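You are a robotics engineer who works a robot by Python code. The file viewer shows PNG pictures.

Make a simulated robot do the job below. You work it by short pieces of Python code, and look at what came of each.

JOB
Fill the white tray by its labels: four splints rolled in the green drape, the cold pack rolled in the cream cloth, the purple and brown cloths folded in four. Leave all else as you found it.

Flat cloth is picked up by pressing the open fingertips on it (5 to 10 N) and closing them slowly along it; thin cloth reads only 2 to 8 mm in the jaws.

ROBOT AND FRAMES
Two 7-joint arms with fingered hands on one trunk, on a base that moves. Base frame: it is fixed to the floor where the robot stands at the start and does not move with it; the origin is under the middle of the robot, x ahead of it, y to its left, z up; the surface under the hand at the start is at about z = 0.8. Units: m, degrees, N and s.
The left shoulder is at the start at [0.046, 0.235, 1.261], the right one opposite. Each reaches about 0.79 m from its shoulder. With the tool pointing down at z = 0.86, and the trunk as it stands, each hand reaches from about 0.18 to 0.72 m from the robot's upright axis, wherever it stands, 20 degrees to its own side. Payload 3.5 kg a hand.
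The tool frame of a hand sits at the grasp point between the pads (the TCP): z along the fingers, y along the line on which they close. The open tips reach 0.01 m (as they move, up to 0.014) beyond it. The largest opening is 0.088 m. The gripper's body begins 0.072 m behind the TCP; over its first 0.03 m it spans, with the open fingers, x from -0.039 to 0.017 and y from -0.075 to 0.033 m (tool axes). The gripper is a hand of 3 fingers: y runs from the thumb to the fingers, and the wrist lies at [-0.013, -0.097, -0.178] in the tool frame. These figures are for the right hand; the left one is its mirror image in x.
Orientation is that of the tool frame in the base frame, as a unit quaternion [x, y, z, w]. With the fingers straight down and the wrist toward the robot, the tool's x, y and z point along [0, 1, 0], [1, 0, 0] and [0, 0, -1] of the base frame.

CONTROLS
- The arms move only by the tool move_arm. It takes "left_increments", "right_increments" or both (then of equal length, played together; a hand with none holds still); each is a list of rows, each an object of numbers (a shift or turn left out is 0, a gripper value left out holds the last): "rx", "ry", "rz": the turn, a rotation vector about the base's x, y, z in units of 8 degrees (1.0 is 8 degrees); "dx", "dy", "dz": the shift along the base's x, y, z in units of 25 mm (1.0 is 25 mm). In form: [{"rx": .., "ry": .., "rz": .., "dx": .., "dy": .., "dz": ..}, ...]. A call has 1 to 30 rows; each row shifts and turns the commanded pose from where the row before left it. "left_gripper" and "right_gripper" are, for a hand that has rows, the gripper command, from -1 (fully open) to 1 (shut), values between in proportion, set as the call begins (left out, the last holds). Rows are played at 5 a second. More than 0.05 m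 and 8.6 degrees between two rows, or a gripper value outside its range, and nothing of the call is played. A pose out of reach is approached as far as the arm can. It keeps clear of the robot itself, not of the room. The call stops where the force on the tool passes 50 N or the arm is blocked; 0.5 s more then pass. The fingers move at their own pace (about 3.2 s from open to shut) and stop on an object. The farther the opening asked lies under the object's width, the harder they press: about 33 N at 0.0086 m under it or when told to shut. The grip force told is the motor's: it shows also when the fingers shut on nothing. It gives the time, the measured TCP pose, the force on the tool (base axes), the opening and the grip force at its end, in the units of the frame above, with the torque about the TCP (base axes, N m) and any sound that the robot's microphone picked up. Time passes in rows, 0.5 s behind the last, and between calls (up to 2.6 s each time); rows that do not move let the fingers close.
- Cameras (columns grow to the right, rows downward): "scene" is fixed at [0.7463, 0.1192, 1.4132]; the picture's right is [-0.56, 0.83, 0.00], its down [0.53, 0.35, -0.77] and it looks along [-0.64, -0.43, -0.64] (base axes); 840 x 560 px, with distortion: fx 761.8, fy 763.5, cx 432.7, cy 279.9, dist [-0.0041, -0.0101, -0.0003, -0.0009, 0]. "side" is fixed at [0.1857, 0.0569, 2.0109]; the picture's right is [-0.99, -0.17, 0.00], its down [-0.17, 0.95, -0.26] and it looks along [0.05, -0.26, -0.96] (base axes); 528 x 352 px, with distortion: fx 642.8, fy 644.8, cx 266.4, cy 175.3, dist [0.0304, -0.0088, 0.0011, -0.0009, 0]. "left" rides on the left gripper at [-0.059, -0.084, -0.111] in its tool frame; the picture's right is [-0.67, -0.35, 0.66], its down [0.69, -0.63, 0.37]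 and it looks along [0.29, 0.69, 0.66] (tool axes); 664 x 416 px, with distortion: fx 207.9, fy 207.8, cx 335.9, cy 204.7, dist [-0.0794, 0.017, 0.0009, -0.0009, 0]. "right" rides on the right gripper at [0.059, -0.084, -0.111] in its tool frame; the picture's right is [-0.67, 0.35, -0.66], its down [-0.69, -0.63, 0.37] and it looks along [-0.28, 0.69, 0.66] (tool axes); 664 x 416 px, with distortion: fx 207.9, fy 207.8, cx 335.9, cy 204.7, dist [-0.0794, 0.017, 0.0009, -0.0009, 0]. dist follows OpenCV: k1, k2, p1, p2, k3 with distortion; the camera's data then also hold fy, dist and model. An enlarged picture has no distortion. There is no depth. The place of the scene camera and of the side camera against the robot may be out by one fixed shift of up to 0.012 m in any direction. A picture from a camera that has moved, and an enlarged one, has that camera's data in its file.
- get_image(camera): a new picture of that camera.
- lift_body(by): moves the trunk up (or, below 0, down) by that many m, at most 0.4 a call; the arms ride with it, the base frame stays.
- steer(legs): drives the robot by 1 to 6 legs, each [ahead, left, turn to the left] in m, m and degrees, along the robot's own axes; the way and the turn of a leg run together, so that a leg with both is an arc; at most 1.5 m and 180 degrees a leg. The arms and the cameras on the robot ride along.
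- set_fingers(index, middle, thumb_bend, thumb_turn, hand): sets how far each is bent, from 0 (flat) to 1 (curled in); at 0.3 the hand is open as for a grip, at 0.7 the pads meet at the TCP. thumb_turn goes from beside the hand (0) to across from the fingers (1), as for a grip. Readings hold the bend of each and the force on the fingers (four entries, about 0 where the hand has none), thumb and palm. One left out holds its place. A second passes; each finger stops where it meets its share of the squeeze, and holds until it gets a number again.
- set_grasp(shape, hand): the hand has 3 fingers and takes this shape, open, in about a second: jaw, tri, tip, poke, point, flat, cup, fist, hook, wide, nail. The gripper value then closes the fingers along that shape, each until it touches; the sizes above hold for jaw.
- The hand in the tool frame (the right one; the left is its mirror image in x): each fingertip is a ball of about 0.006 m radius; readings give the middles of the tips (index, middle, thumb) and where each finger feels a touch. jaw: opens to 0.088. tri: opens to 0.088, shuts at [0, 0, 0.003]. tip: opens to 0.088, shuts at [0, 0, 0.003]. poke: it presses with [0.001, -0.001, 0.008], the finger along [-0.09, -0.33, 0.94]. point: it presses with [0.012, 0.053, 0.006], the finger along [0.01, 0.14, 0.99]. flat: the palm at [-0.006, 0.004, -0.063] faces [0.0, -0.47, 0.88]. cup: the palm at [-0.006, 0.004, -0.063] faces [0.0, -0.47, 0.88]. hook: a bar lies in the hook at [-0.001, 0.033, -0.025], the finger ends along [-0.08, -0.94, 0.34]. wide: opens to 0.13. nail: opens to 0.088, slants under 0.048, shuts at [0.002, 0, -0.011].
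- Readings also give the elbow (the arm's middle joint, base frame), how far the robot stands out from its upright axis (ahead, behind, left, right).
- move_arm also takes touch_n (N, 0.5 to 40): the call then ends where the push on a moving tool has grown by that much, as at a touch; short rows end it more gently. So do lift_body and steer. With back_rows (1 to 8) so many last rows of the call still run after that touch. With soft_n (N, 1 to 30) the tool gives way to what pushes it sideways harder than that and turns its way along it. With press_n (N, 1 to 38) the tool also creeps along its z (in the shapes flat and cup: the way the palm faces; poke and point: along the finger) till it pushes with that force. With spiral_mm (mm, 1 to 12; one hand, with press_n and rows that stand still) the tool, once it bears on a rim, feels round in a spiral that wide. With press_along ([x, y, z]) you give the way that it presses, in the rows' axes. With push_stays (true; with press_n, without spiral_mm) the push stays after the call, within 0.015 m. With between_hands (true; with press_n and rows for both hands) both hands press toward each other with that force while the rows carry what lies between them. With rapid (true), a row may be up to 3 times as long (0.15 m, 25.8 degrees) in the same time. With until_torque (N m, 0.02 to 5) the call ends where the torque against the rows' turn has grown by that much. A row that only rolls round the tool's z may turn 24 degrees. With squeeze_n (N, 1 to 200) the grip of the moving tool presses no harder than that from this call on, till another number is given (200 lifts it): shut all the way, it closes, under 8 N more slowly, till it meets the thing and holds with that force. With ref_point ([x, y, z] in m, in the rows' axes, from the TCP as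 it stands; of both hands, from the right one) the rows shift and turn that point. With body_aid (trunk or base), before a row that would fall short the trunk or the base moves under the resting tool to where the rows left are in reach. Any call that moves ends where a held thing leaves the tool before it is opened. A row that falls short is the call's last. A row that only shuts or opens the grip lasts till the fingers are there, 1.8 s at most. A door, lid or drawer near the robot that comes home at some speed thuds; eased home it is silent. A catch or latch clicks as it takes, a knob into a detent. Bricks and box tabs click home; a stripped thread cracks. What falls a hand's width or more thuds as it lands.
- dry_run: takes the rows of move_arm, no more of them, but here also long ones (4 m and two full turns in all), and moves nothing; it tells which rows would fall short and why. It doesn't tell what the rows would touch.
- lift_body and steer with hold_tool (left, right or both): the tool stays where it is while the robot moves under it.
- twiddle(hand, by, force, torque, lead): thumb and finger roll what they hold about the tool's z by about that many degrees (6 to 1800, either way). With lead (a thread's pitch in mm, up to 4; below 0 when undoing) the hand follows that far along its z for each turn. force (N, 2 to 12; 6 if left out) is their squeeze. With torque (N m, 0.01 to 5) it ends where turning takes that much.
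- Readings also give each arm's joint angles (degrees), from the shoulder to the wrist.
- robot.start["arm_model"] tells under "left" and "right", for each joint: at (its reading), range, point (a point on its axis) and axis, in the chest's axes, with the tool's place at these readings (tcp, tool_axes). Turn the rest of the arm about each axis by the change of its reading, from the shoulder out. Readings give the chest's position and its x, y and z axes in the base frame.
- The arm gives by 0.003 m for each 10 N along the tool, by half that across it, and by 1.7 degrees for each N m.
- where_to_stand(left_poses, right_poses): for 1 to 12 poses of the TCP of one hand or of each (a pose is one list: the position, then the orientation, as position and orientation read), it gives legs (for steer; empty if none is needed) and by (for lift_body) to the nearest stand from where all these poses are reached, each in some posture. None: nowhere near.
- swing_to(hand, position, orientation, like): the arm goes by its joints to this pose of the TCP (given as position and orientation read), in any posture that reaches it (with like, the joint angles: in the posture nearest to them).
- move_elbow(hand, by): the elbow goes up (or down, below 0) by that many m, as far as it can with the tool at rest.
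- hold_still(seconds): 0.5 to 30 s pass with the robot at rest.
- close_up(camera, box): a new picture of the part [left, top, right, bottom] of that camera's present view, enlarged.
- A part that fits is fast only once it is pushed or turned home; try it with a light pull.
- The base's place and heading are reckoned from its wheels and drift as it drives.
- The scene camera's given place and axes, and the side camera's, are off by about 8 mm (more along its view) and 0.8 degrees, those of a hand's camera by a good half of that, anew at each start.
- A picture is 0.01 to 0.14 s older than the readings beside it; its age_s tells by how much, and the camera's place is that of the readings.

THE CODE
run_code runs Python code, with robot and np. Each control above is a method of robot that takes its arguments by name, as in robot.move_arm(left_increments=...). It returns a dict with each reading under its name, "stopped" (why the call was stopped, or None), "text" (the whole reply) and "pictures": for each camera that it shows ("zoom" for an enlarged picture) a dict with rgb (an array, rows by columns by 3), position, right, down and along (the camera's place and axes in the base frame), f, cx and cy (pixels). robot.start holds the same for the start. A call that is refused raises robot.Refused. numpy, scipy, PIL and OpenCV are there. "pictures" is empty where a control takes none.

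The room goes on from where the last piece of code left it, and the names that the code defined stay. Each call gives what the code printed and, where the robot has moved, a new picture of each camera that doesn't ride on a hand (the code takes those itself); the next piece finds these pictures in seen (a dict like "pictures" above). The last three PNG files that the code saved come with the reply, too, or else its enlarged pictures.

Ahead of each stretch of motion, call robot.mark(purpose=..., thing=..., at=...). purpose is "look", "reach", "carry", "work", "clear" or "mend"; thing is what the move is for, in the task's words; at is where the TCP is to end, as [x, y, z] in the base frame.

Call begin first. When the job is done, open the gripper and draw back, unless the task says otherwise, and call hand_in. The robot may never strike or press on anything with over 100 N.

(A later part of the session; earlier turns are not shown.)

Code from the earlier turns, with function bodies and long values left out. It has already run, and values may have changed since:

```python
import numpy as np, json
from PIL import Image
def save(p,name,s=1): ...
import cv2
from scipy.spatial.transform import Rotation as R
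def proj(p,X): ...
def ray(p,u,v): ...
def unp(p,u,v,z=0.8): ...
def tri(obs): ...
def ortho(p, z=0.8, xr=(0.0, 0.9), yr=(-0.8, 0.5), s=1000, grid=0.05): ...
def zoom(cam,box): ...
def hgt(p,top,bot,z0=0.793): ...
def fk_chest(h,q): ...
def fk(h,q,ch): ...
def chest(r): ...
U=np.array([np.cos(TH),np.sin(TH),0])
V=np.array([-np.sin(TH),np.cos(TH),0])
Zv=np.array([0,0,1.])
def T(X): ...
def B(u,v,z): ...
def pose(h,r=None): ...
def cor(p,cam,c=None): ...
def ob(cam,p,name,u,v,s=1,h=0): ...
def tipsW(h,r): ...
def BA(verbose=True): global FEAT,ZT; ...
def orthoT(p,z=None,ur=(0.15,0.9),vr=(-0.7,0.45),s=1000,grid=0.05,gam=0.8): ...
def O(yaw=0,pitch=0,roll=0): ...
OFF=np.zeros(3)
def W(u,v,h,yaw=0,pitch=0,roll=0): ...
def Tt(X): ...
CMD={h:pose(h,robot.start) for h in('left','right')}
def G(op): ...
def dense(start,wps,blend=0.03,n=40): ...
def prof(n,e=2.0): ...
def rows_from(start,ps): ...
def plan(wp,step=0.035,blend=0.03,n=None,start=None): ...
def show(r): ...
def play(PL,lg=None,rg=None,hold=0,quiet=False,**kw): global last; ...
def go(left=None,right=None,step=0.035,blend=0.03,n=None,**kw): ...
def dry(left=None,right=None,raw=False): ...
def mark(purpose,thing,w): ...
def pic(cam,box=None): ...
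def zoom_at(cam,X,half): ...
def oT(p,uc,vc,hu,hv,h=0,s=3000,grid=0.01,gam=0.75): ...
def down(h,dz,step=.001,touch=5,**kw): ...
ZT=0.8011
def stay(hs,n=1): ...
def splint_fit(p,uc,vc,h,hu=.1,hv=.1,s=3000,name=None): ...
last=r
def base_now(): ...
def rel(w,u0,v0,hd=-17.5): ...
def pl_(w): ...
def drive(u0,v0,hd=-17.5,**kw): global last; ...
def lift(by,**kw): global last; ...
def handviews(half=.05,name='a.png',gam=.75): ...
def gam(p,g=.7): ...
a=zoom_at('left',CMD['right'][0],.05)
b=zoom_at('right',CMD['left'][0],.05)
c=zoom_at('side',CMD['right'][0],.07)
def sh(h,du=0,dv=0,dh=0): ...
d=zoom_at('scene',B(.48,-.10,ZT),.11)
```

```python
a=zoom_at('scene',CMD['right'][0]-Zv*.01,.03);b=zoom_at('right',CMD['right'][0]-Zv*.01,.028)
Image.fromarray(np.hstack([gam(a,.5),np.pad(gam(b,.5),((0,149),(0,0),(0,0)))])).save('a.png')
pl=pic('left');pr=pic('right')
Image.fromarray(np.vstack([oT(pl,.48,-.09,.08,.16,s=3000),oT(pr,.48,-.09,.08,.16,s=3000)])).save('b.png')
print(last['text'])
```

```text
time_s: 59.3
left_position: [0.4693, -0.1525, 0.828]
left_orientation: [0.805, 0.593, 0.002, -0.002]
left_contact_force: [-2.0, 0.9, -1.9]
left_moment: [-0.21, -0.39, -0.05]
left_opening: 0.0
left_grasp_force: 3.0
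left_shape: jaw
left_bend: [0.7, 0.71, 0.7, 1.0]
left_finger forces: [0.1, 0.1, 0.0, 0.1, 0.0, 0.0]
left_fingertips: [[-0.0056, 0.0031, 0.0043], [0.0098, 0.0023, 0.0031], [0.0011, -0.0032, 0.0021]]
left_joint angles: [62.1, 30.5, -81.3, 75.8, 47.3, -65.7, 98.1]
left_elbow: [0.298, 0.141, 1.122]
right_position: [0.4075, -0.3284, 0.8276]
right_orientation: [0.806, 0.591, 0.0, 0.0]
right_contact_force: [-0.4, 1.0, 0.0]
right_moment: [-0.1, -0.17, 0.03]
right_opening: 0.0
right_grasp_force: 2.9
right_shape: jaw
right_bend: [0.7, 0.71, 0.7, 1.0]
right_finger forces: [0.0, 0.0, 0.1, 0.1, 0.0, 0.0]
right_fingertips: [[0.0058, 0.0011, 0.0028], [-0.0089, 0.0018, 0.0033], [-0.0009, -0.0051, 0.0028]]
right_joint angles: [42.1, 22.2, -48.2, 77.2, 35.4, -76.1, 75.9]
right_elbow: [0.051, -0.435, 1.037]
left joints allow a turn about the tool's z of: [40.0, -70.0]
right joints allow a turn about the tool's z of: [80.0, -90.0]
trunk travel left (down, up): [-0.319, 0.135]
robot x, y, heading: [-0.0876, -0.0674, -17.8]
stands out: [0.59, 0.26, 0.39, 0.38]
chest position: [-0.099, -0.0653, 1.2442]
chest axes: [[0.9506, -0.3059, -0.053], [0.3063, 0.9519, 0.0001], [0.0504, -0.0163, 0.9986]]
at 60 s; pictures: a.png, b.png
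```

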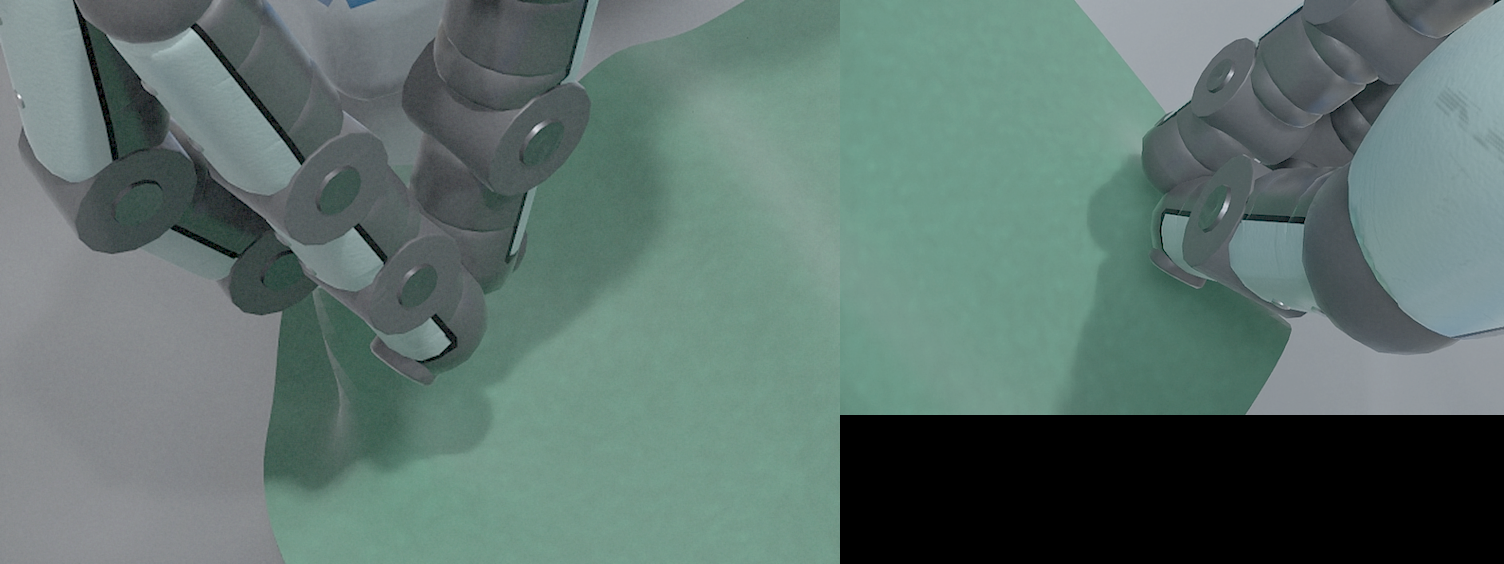

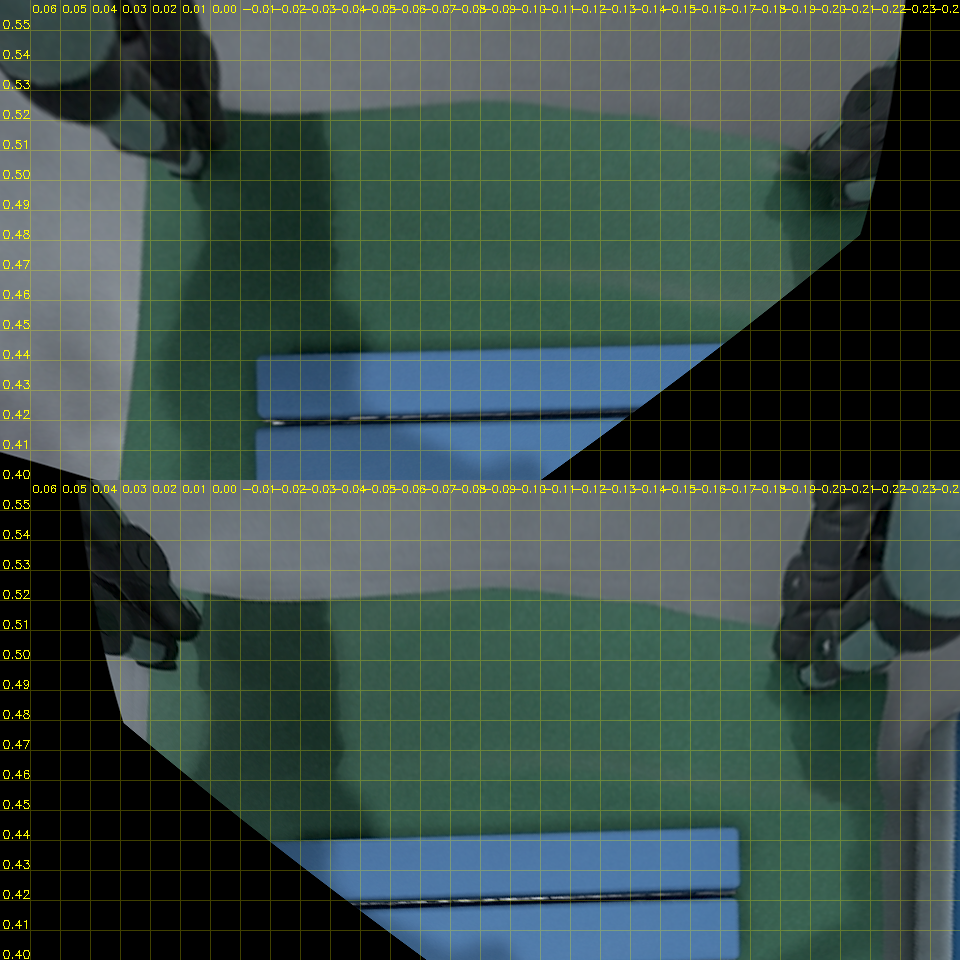

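```python
wl=W(.495,-.002,.0098,0)
mark('mend','green drape',wl)
go(left=W(.495,-.002,.016,0),lg=G(.03),n=4,quiet=True)
go(left=wl,n=2,quiet=True)
r=play(stay(['left'],7),press_n=8)
print(last['left_fingertips'],last.get('left_mean force'))
handviews(.04,'b.png',.6);
```

```text
t=63.9 stopped=None
 l uvh=[ 0.4947 -0.002   0.0083] ypr=[-0.2  0.1 -0.2] F=[-2.1 -3.2  6.4] op=0.0254 gf=2.9 ff=[0.0, 0.0, 0.0, 0.0, 0.0, 0.1] q=[ 61  29 -82  72  45 -62  96]
 r uvh=[ 0.4872 -0.1907  0.0265] ypr=[ 0. -0.  0.] F=[-0.6  0.6 -0.1] op=0.0000 gf=3.3 ff=[0.0, 0.0, 0.1, 0.0, 0.0, 0.0] q=[ 42  22 -48  77  35 -76  76]
[[-0.0047, 0.017, 0.0034], [0.0091, 0.0182, 0.003], [-0.0012, -0.0135, 0.0006]] [-3.1, -2.07, 6.33]
at 64 s; pictures: scene, side, b.png
```

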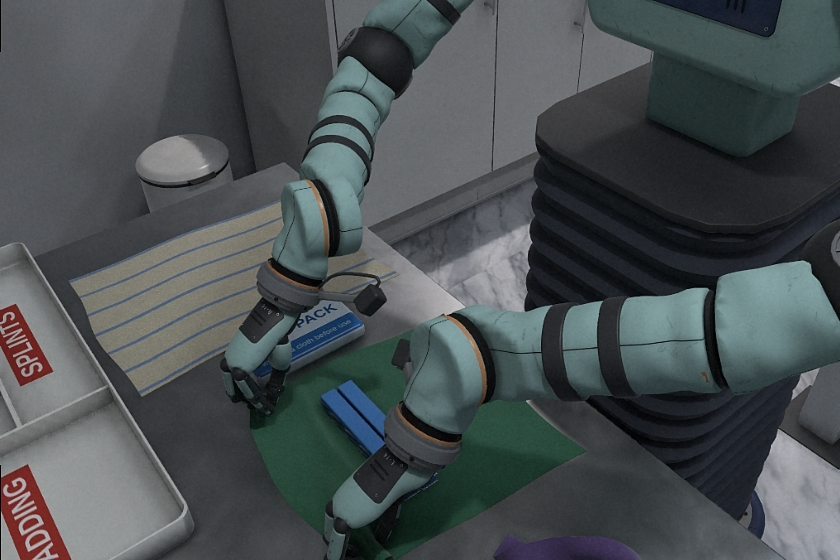

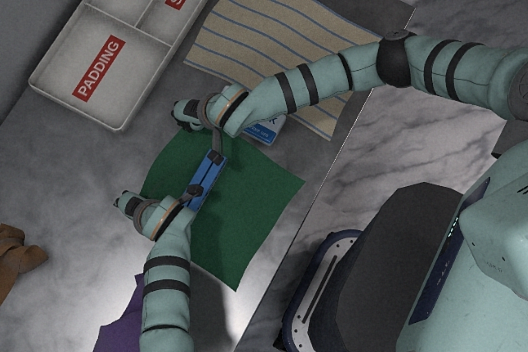

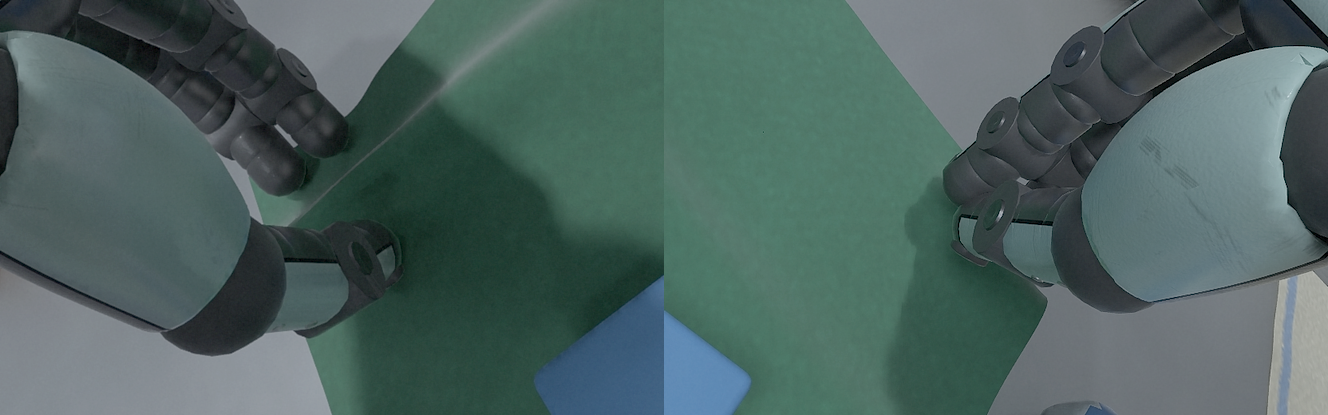

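```python
mark('work','green drape',sh('left',0,0,.02))
r=play(stay(['left'],5),lg=1,press_n=7,squeeze_n=7)
print(last['left_fingertips'])
go(left=W(.493,-.002,.028),step=.008)
print(last['left_fingertips'])
handviews(.05,'b.png',.6);
d=zoom_at('scene',B(.48,-.08,ZT),.12);Image.fromarray(gam(d,.6)).save('c.png')
```

```text
t=65.4 stopped=None
 l uvh=[ 0.4951 -0.0024  0.0075] ypr=[-0.2  0.2 -0.3] F=[-2.2 -2.1  7.8] op=0.0111 gf=7.0 ff=[0.0, 0.0, 0.0, 0.0, 0.0, 0.0] q=[ 60  29 -82  72  45 -61  96]
 r uvh=[ 0.487  -0.1908  0.0267] ypr=[ 0. -0.  0.] F=[-0.7  0.7  0. ] op=0.0000 gf=2.9 ff=[0.0, 0.0, 0.0, 0.0, 0.1, 0.1] q=[ 42  22 -48  77  35 -76  76]
[[-0.0036, 0.0074, 0.0024], [0.0093, 0.0078, 0.0021], [-0.0011, -0.005, 0.0]]
t=66.5 stopped=None
 l uvh=[ 0.4924 -0.0013  0.0255] ypr=[-0.2 -0.1  0.4] F=[-3.2 -1.3  1.3] op=0.0097 gf=6.8 ff=[0.0, 0.0, 0.0, 0.0, 0.0, 0.0] q=[ 62  31 -81  76  47 -66  97]
 r uvh=[ 0.4873 -0.1906  0.0268] ypr=[ 0. -0.  0.] F=[-0.9  0.5  0.2] op=0.0000 gf=3.4 ff=[0.1, 0.0, 0.1, 0.1, 0.0, 0.0] q=[ 42  22 -48  77  36 -76  76]
[[-0.0056, 0.0063, 0.0012], [0.0093, 0.0077, 0.0027], [-0.0011, -0.0038, -0.0002]]
at 67 s; pictures: scene, side, b.png, c.png
```

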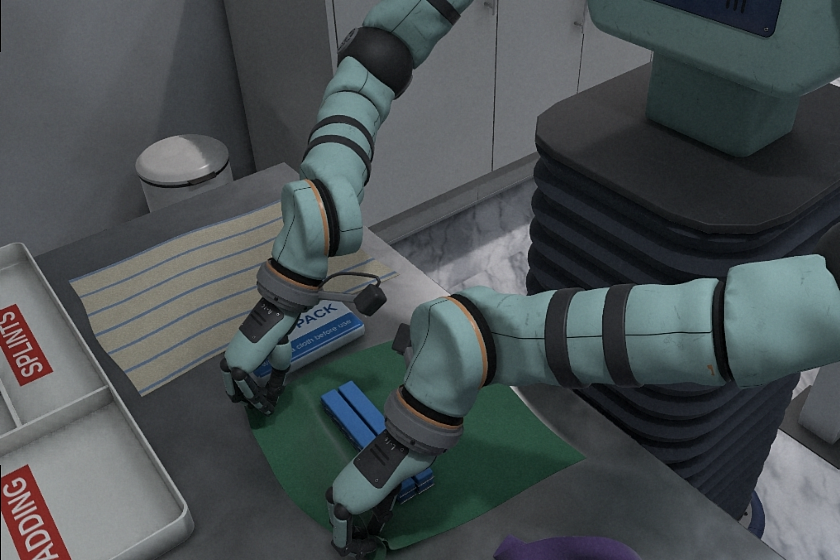

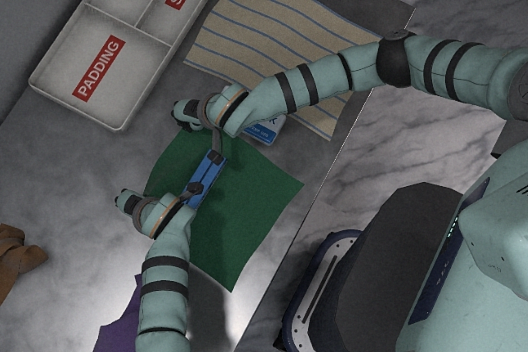

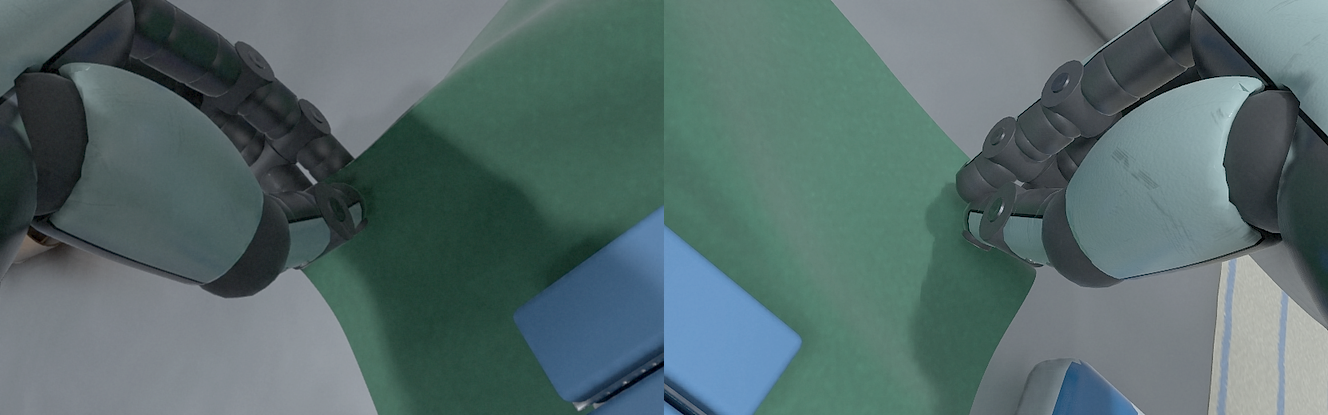

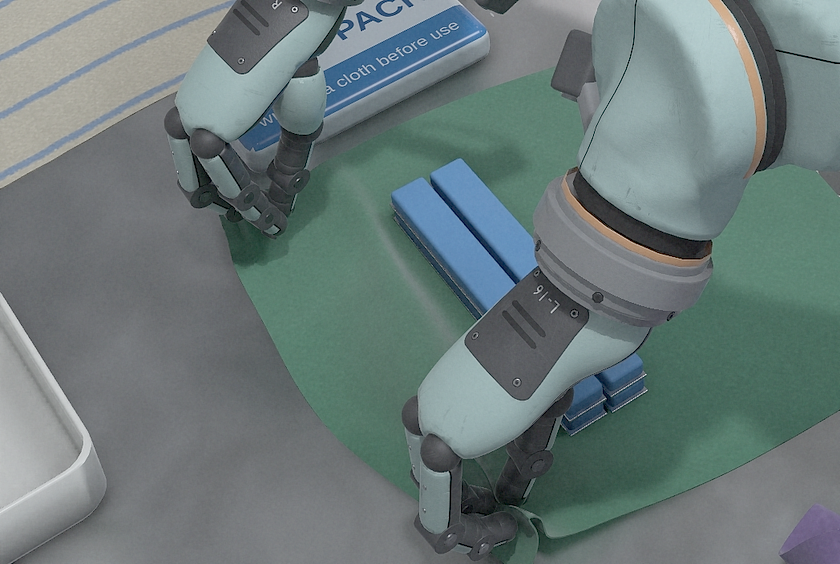

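```python
pl=pic('left');pr=pic('right');ps=zoom_at('side',B(.40,-.09,ZT),.17)
Image.fromarray(np.vstack([oT(pl,.46,-.09,.07,.16,.022,s=3000),oT(pr,.46,-.09,.07,.16,.022,s=3000)])).save('b.png')
Image.fromarray(oT(ps,.39,-.09,.16,.18,0,s=2500,grid=.02)).save('a.png')
```

```text
at 67 s; pictures: b.png, a.png
```

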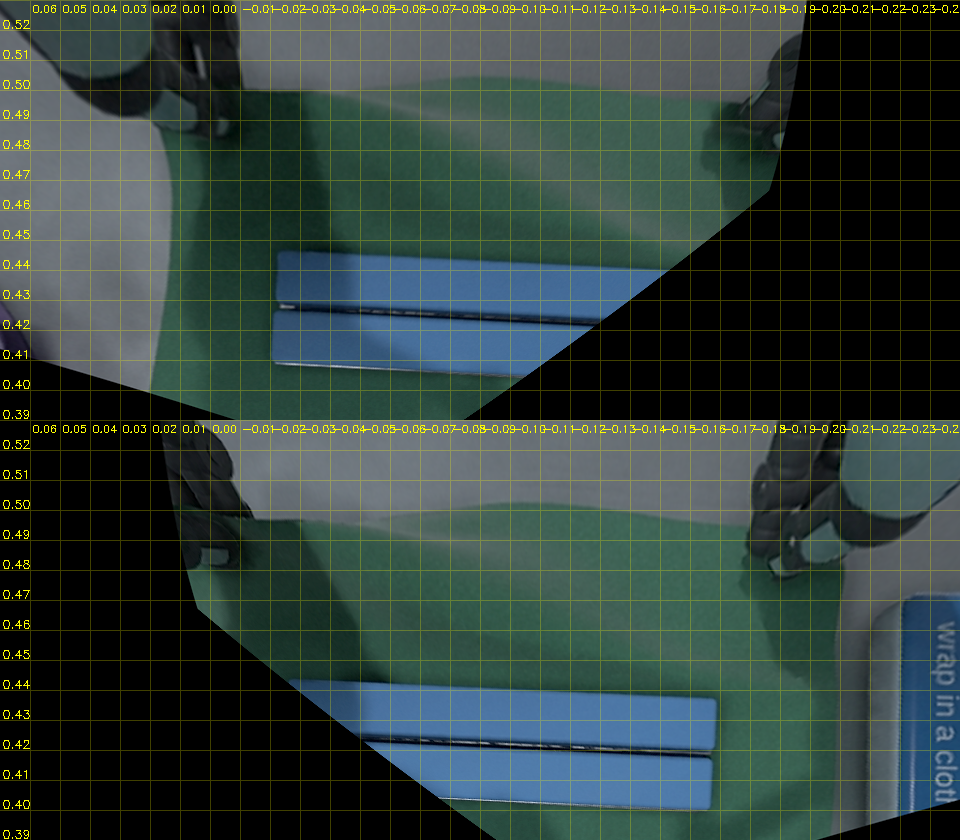

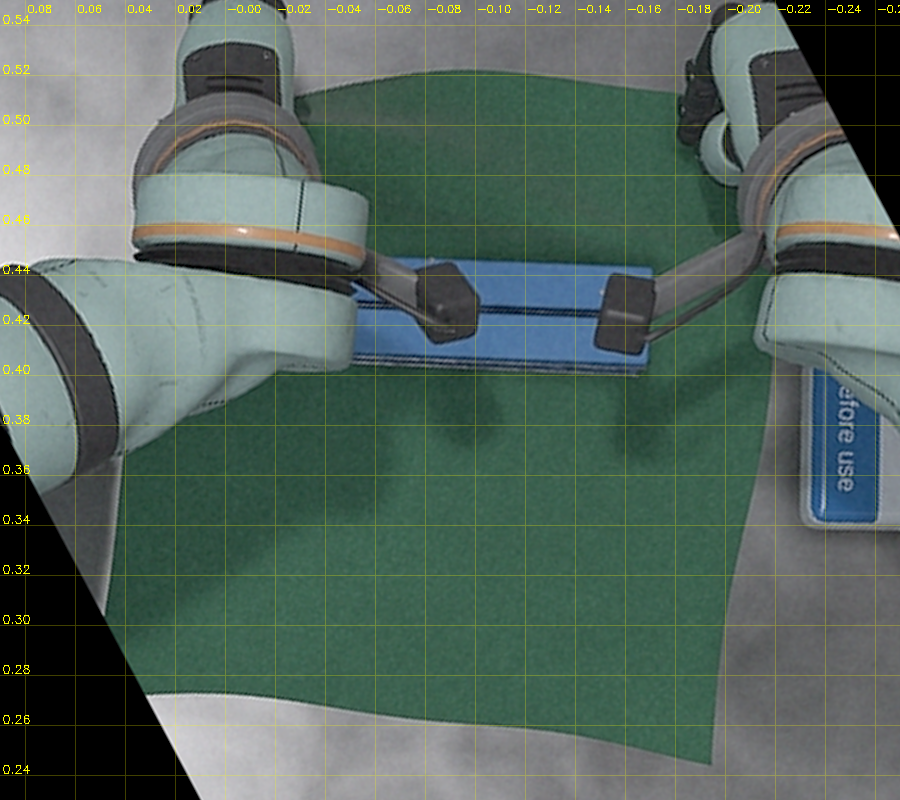

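```python
Lw=[W(.475,0,.046,0,8),W(.448,.001,.056,0,16),W(.425,.001,.049,0,24),W(.412,.001,.036,0,30)]
Rw=[W(.475,-.2,.058,0,8),W(.44,-.205,.073,0,16),W(.405,-.206,.06,0,24),W(.389,-.206,.037,0,30)]
mark('work','green drape',Rw[-1])
go(left=Lw,right=Rw,step=.016,blend=.02)
handviews(.07,'b.png',.6);
d=zoom_at('scene',B(.42,-.09,ZT),.13);Image.fromarray(gam(d,.6)).save('c.png')
ps=zoom_at('side',B(.40,-.09,ZT),.17);Image.fromarray(oT(ps,.39,-.09,.16,.18,0.02,s=2500,grid=.02)).save('a.png')
```

```text
t=69.5 stopped=None
 l uvh=[0.412  0.0013 0.0364] ypr=[ 0.1 29.8 -0.2] F=[ 0.8 -1.8  2.6] op=0.0097 gf=7.3 ff=[0.0, 0.0, 0.0, 0.0, 0.0, 0.1] q=[ 44  35 -84 100   1 -89 131]
 r uvh=[ 0.3886 -0.2058  0.0379] ypr=[ 0.1 29.9 -0.1] F=[0.4 0.3 1.1] op=0.0000 gf=3.5 ff=[0.0, 0.0, 0.1, 0.1, 0.1, 0.0] q=[ 18  30 -56 105 -16 -73 101]
at 69 s; pictures: scene, side, b.png, c.png, a.png
```

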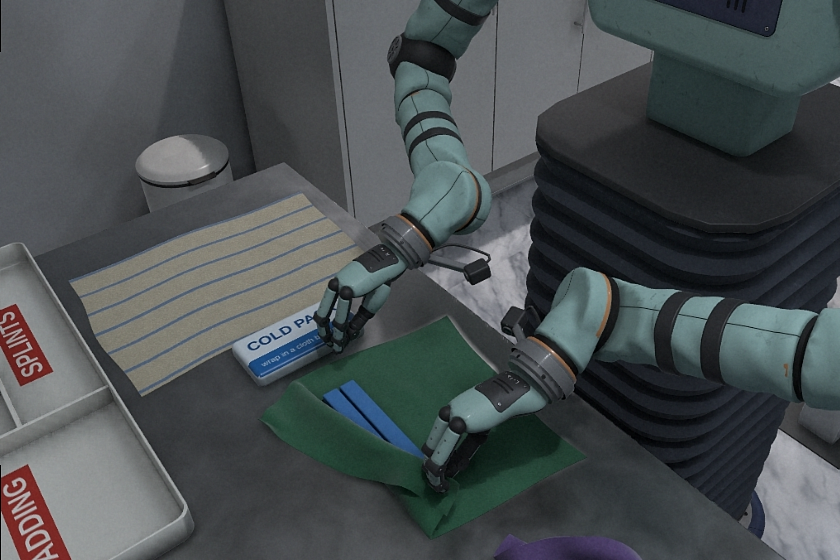

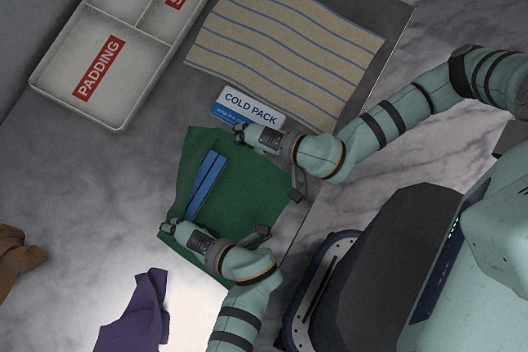

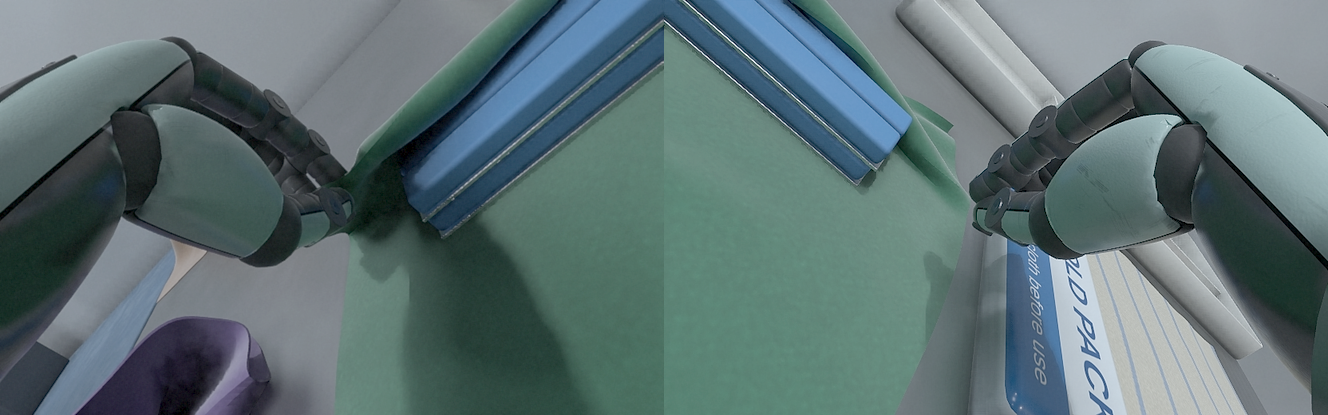

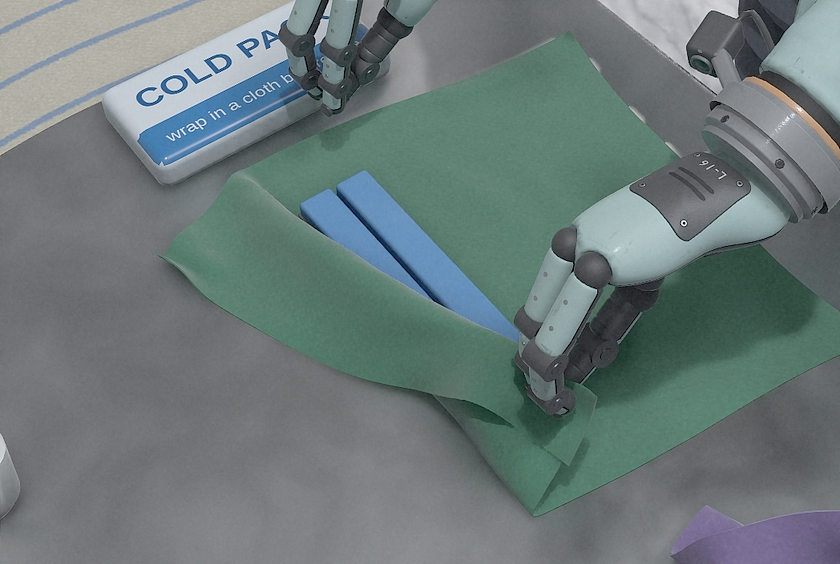

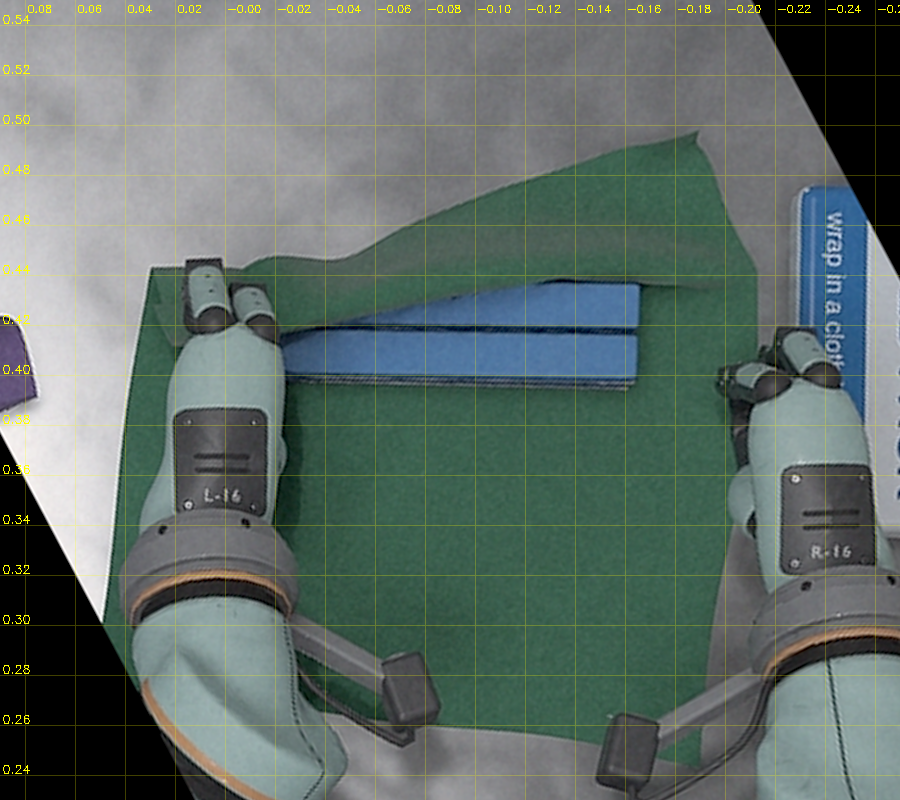

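```python
def at_h(p,u,v,h): return T(unp(p,u,v,ZT+h))-[0,0,ZT]
def epi(pa,pts,pb,hs=(0,.01,.02,.03,.04),name='a.png',sc=2,g=.6):
    im=cv2.resize(gam(pb,g),None,fx=sc,fy=sc,interpolation=cv2.INTER_CUBIC)
    for k,q in enumerate(pts):
        print(k,[at_h(pa,*q,h)[:2].round(3).tolist() for h in hs])
        for i,h in enumerate(hs):
            uv=proj(pb,unp(pa,*q,ZT+h))
            if np.isnan(uv).any(): continue
            c=(int((uv[0]+.5)*sc),int((uv[1]+.5)*sc));cv2.circle(im,c,2,(255,0,0) if i else (255,255,0),-1)
            if i==0: cv2.putText(im,str(k),(c[0]+4,c[1]),0,.5,(255,255,0),1)
    Image.fromarray(im).save(name)
ps2=zoom_at('side',B(.46,-.09,ZT),.09)
epi(d,[(160,256),(215,303),(300,357),(360,380),(420,391),(480,405),(515,427),(240,172),(300,215),(380,265)],ps2,sc=2)
e=zoom_at('scene',B(.46,-.11,ZT+.01),.07);Image.fromarray(gam(e,.5)).resize((1260,846),Image.LANCZOS).save('b.png')
```

```text
0 [[0.499, -0.196], [0.502, -0.187], [0.504, -0.179], [0.507, -0.17], [0.51, -0.161]]
1 [[0.492, -0.154], [0.495, -0.146], [0.498, -0.138], [0.501, -0.13], [0.504, -0.122]]
2 [[0.478, -0.103], [0.481, -0.096], [0.484, -0.088], [0.488, -0.081], [0.491, -0.074]]
3 [[0.464, -0.075], [0.467, -0.068], [0.471, -0.062], [0.474, -0.055], [0.478, -0.048]]
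4 [[0.447, -0.053], [0.45, -0.047], [0.454, -0.041], [0.458, -0.034], [0.461, -0.028]]
5 [[0.43, -0.03], [0.434, -0.025], [0.438, -0.019], [0.442, -0.013], [0.446, -0.007]]
6 [[0.425, -0.012], [0.429, -0.006], [0.433, -0.001], [0.437, 0.005], [0.442, 0.011]]
7 [[0.441, -0.219], [0.444, -0.21], [0.448, -0.201], [0.452, -0.192], [0.456, -0.183]]
8 [[0.433, -0.175], [0.436, -0.167], [0.44, -0.159], [0.444, -0.15], [0.448, -0.142]]
9 [[0.42, -0.124], [0.424, -0.116], [0.428, -0.109], [0.432, -0.101], [0.436, -0.094]]
at 69 s; pictures: a.png, b.png
```

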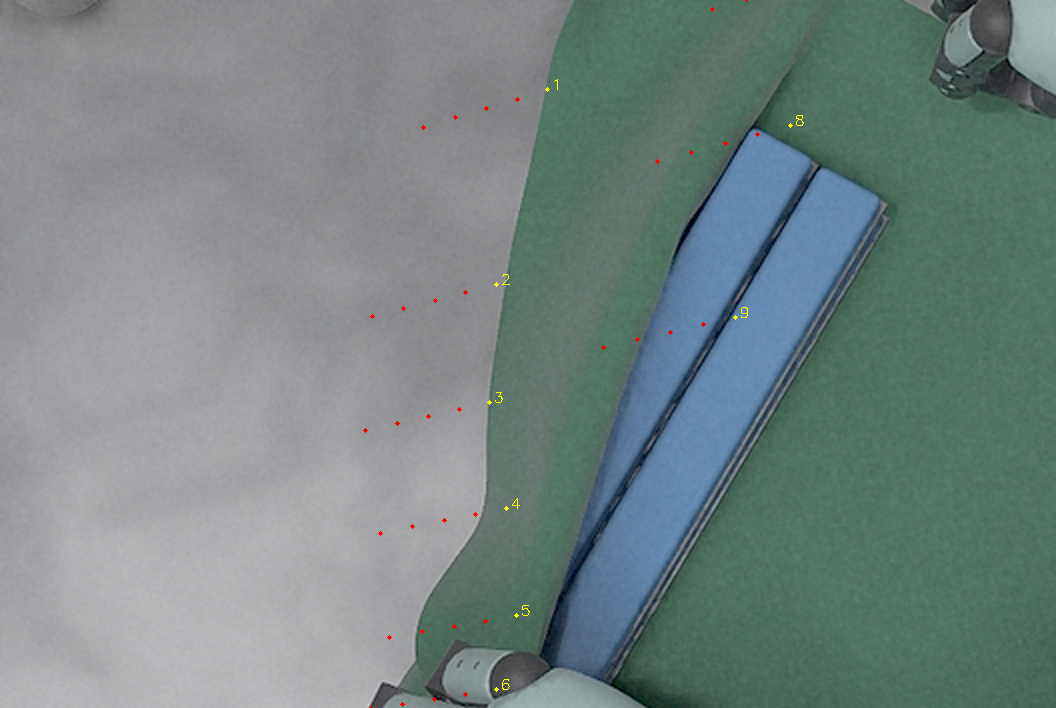

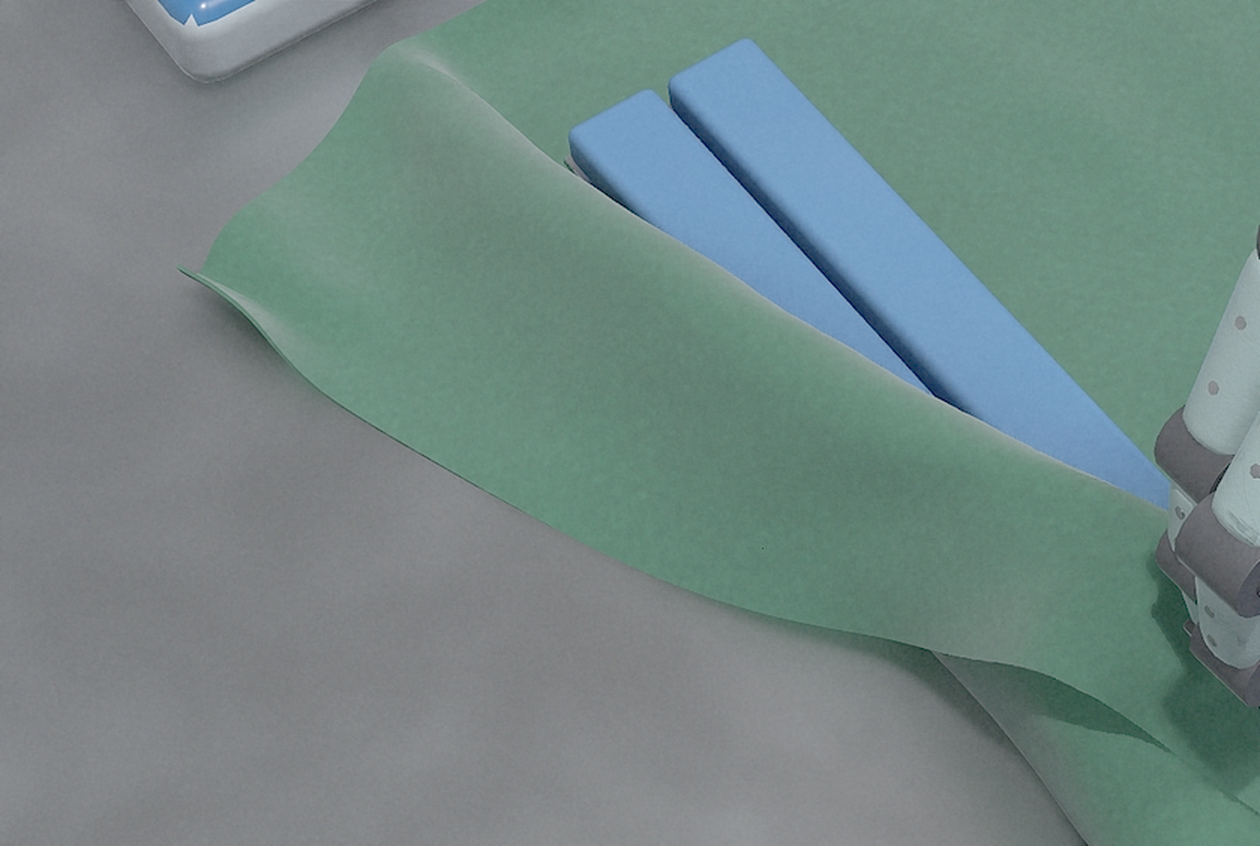

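```python
def W2(u,v,h,yaw=0,th=0,ph=0): return (B(u,v,ZT+h)+OFF,R.from_rotvec(U*np.radians(ph))*R.from_rotvec(-V*np.radians(th))*O(yaw))
for yw in (100,88):
    dry(right=[W2(.44,-.19,.075,45,15),W2(.4825,-.163,.05,yw),W2(.4825,-.163,.01,yw),W2(.47,-.17,.055,yw-5,10),W2(.44,-.175,.075,90,25),W2(.39,-.175,.04,90,45)])
```

```text
right hand would fall short: row 3 (row 3: the arm is stretched; short by 0.018 m and 0.0 degrees; another posture of the arm reaches the last pose; with body_aid the robot looks for a place from which the rows are in reach)
right fingertips at the last pose, as now bent (base frame): [[0.318, -0.281, 0.834], [0.328, -0.285, 0.845], [0.32, -0.289, 0.84]]
every row is in reach
right fingertips at the last pose, as now bent (base frame): [[0.318, -0.281, 0.834], [0.328, -0.285, 0.845], [0.32, -0.289, 0.84]]
at 69 s; pictures: scene, side
```

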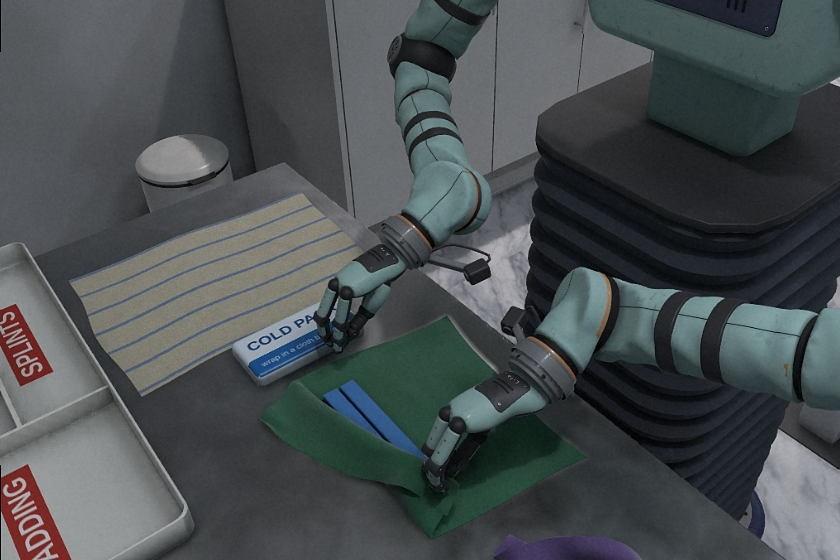

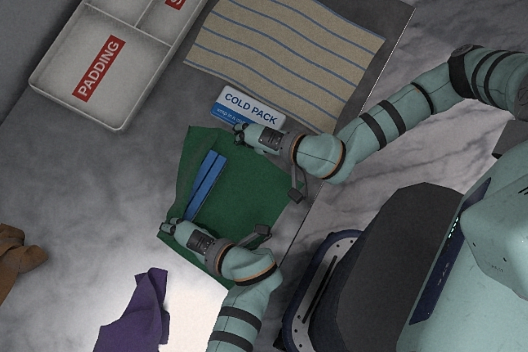

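```python
wr=W2(.4825,-.163,.045,92)
mark('mend','green drape',W2(.4825,-.163,.01,92))
lift(-.08,hold_tool='both')
go(right=[W2(.44,-.19,.075,45,15),wr],rg=G(.034))
pr=zoom_at('right',B(.485,-.163,ZT),.06);Image.fromarray(oT(pr,.475,-.16,.05,.07,0.002,s=6000)).save('a.png')
```

```text
t=71.3 stopped=None
 l uvh=[0.4114 0.0013 0.0375] ypr=[ 0.3 29.9 -0.2] F=[-1.9 -1.2  1.5] op=0.0097 gf=6.8 ff=[0.0, 0.0, 0.0, 0.0, 0.1, 0.0] q=[  47   42  -75  119   12 -102  125]
 r uvh=[ 0.3883 -0.2055  0.0383] ypr=[-0.  30.1  0.1] F=[-0.6  1.   0.7] op=0.0000 gf=3.1 ff=[0.0, 0.0, 0.0, 0.0, 0.0, 0.0] q=[ 20  32 -50 123  -4 -86  92]
[-0.0794, -0.0714, 1.1639] [[0.9446, -0.3039, -0.1242], [0.3063, 0.9519, 0.0], [0.1183, -0.0381, 0.9923]] [-0.239, 0.215] [0.275, 0.222, 0.988] [-0.068, -0.469, 0.905]
t=75.7 stopped=None
 l uvh=[0.4116 0.0013 0.0365] ypr=[ 0.3 29.8 -0.2] F=[-2.1 -0.9  1.4] op=0.0097 gf=6.9 ff=[0.1, 0.0, 0.0, 0.0, 0.0, 0.1] q=[  47   42  -75  119   12 -102  125]
 r uvh=[ 0.4829 -0.1642  0.0442] ypr=[92.1 -0.   0. ] F=[-0.6 -0.3 -0.2] op=0.0340 gf=0.0 ff=[0.0, 0.1, 0.1, 0.0, 0.0, 0.0] q=[ 70  38 -66  68 125 -70 -41]
at 76 s; pictures: scene, side, a.png
```

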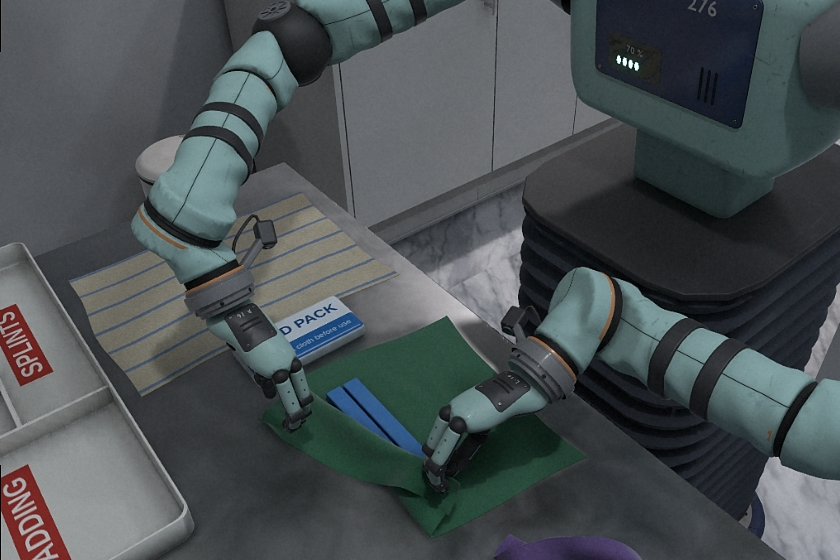

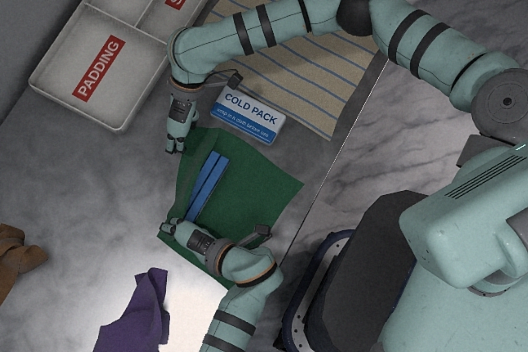

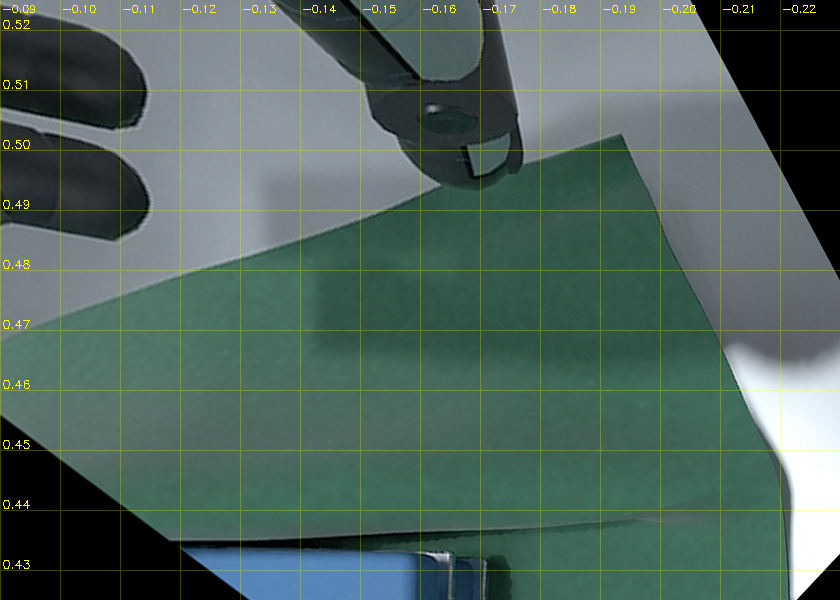

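```python
wr=W2(.480,-.163,.0105,104)
r=dry(right=[wr])
if 'every row' in r['text']:
    mark('reach','green drape',wr)
    go(right=[W2(.480,-.163,.03,104),wr],step=.015,quiet=True)
    r=play(stay(['right'],6),press_n=7)
    print(last['right_fingertips'])
    a=zoom_at('right',CMD['right'][0],.04)
    r=play(stay(['right'],6),rg=1,press_n=7,squeeze_n=7)
    print(last['right_fingertips'])
    b=zoom_at('right',CMD['right'][0],.04)
    Image.fromarray(np.hstack([gam(a,.55),gam(b,.55)])).save('a.png')
    e=zoom_at('scene',CMD['right'][0],.04);Image.fromarray(gam(e,.5)).save('b.png')
```

```text
every row is in reach
right fingertips at the last pose, as now bent (base frame): [[0.405, -0.276, 0.808], [0.419, -0.277, 0.809], [0.407, -0.323, 0.81]]
t=79.3 stopped=None
 l uvh=[0.4117 0.0015 0.0363] ypr=[ 0.3 29.8 -0.2] F=[-2.8 -1.3  1.3] op=0.0097 gf=7.0 ff=[0.0, 0.0, 0.1, 0.0, 0.0, 0.0] q=[  47   42  -75  119   12 -102  125]
 r uvh=[ 0.4799 -0.1619  0.0091] ypr=[1.039e+02 1.000e-01 0.000e+00] F=[-0.7  0.3  6.9] op=0.0340 gf=0.0 ff=[0.0, 0.1, 0.1, 0.0, 0.1, 0.1] q=[ 69  30 -64  55 130 -80 -56]
[[0.0049, 0.0226, 0.0027], [-0.0103, 0.0231, 0.0027], [0.0002, -0.0227, 0.0017]]
t=82.7 stopped=None
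 l uvh=[0.4119 0.0013 0.0363] ypr=[ 0.3 29.9 -0.2] F=[-1.5 -3.7  1.8] op=0.0095 gf=6.9 ff=[0.0, 0.0, 0.0, 0.1, 0.1, 0.1] q=[  47   42  -75  119   12 -102  125]
 r uvh=[ 0.4802 -0.1608  0.01  ] ypr=[ 1.039e+02  2.000e-01 -1.000e-01] F=[-0.8  2.3  7.2] op=0.0000 gf=6.7 ff=[0.1, 0.0, 0.0, 0.0, 0.0, 0.0] q=[ 69  30 -64  55 130 -80 -56]
[[0.0047, 0.0084, 0.0027], [-0.0087, 0.0022, 0.0044], [0.0009, -0.0043, 0.0031]]
at 83 s; pictures: scene, side, a.png, b.png
```

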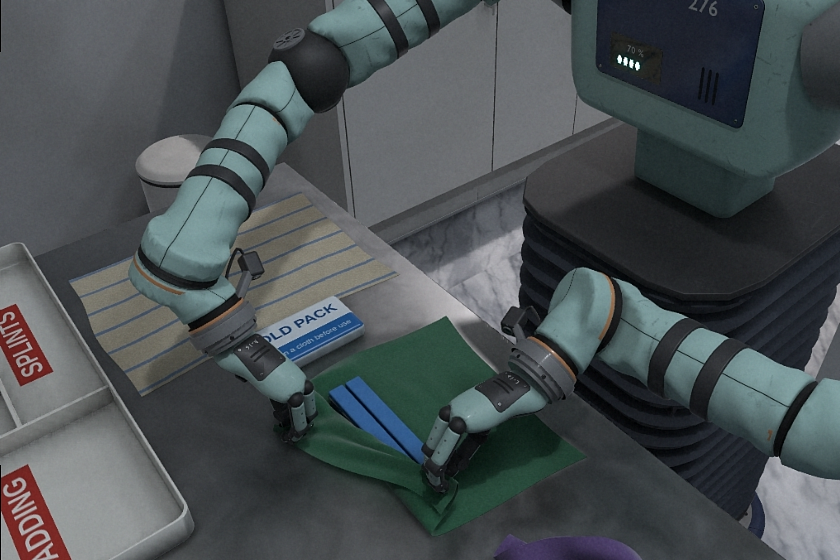

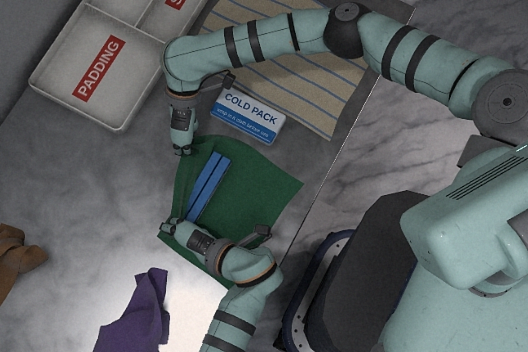

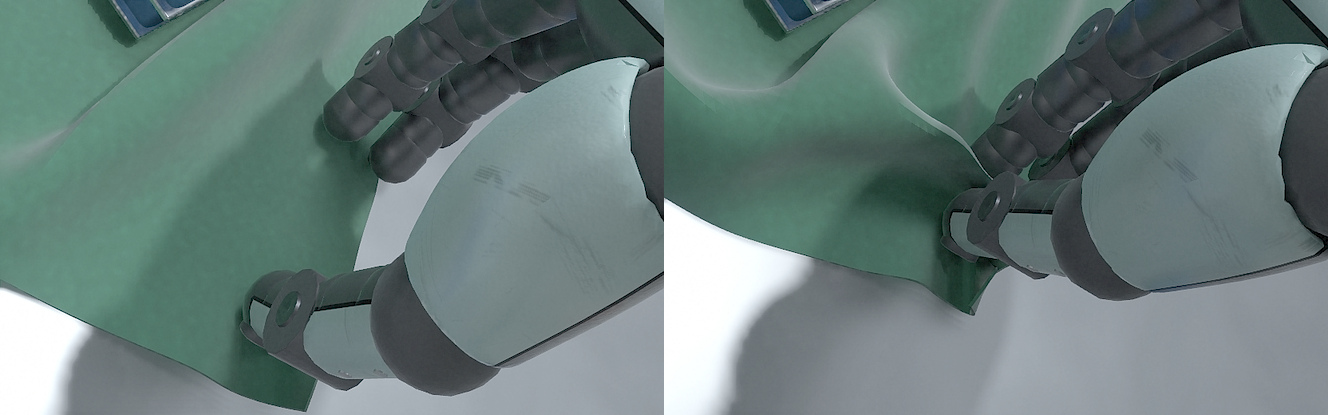

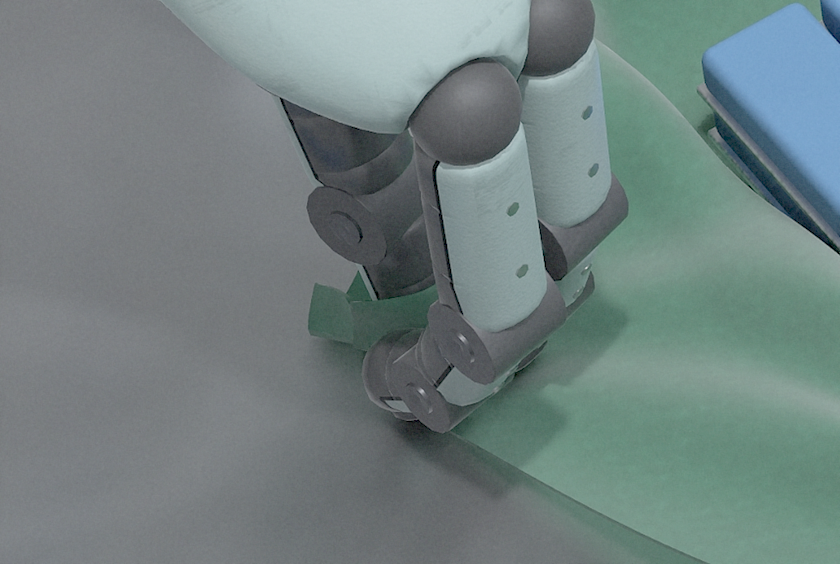

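```python
Rw=[W2(.478,-.158,.045,102,8),W2(.445,-.165,.072,97,20),W2(.408,-.17,.063,92,33),W2(.388,-.171,.04,90,45)]
mark('work','green drape',Rw[-1])
go(right=Rw,step=.018,blend=.02)
handviews(.07,'b.png',.6);
d=zoom_at('scene',B(.42,-.09,ZT),.11);Image.fromarray(gam(d,.6)).save('c.png')
ps=zoom_at('side',B(.40,-.09,ZT),.17);Image.fromarray(oT(ps,.39,-.09,.16,.18,0.02,s=2500,grid=.02)).save('a.png')
```

```text
t=86.2 stopped=None
 l uvh=[0.4119 0.001  0.0363] ypr=[ 0.3 29.8 -0.2] F=[-1.3 -2.7  1. ] op=0.0095 gf=7.3 ff=[0.0, 0.0, 0.1, 0.1, 0.0, 0.1] q=[  47   42  -75  119   12 -102  125]
 r uvh=[ 0.3878 -0.1731  0.0369] ypr=[ 89.8  -0.1 -44.7] F=[ 1.7 -0.1  2.2] op=0.0000 gf=7.0 ff=[0.1, 0.0, 0.1, 0.0, 0.0, 0.0] q=[ 38  51 -58 121  34 -47  -9]
at 86 s; pictures: scene, side, b.png, c.png, a.png
```

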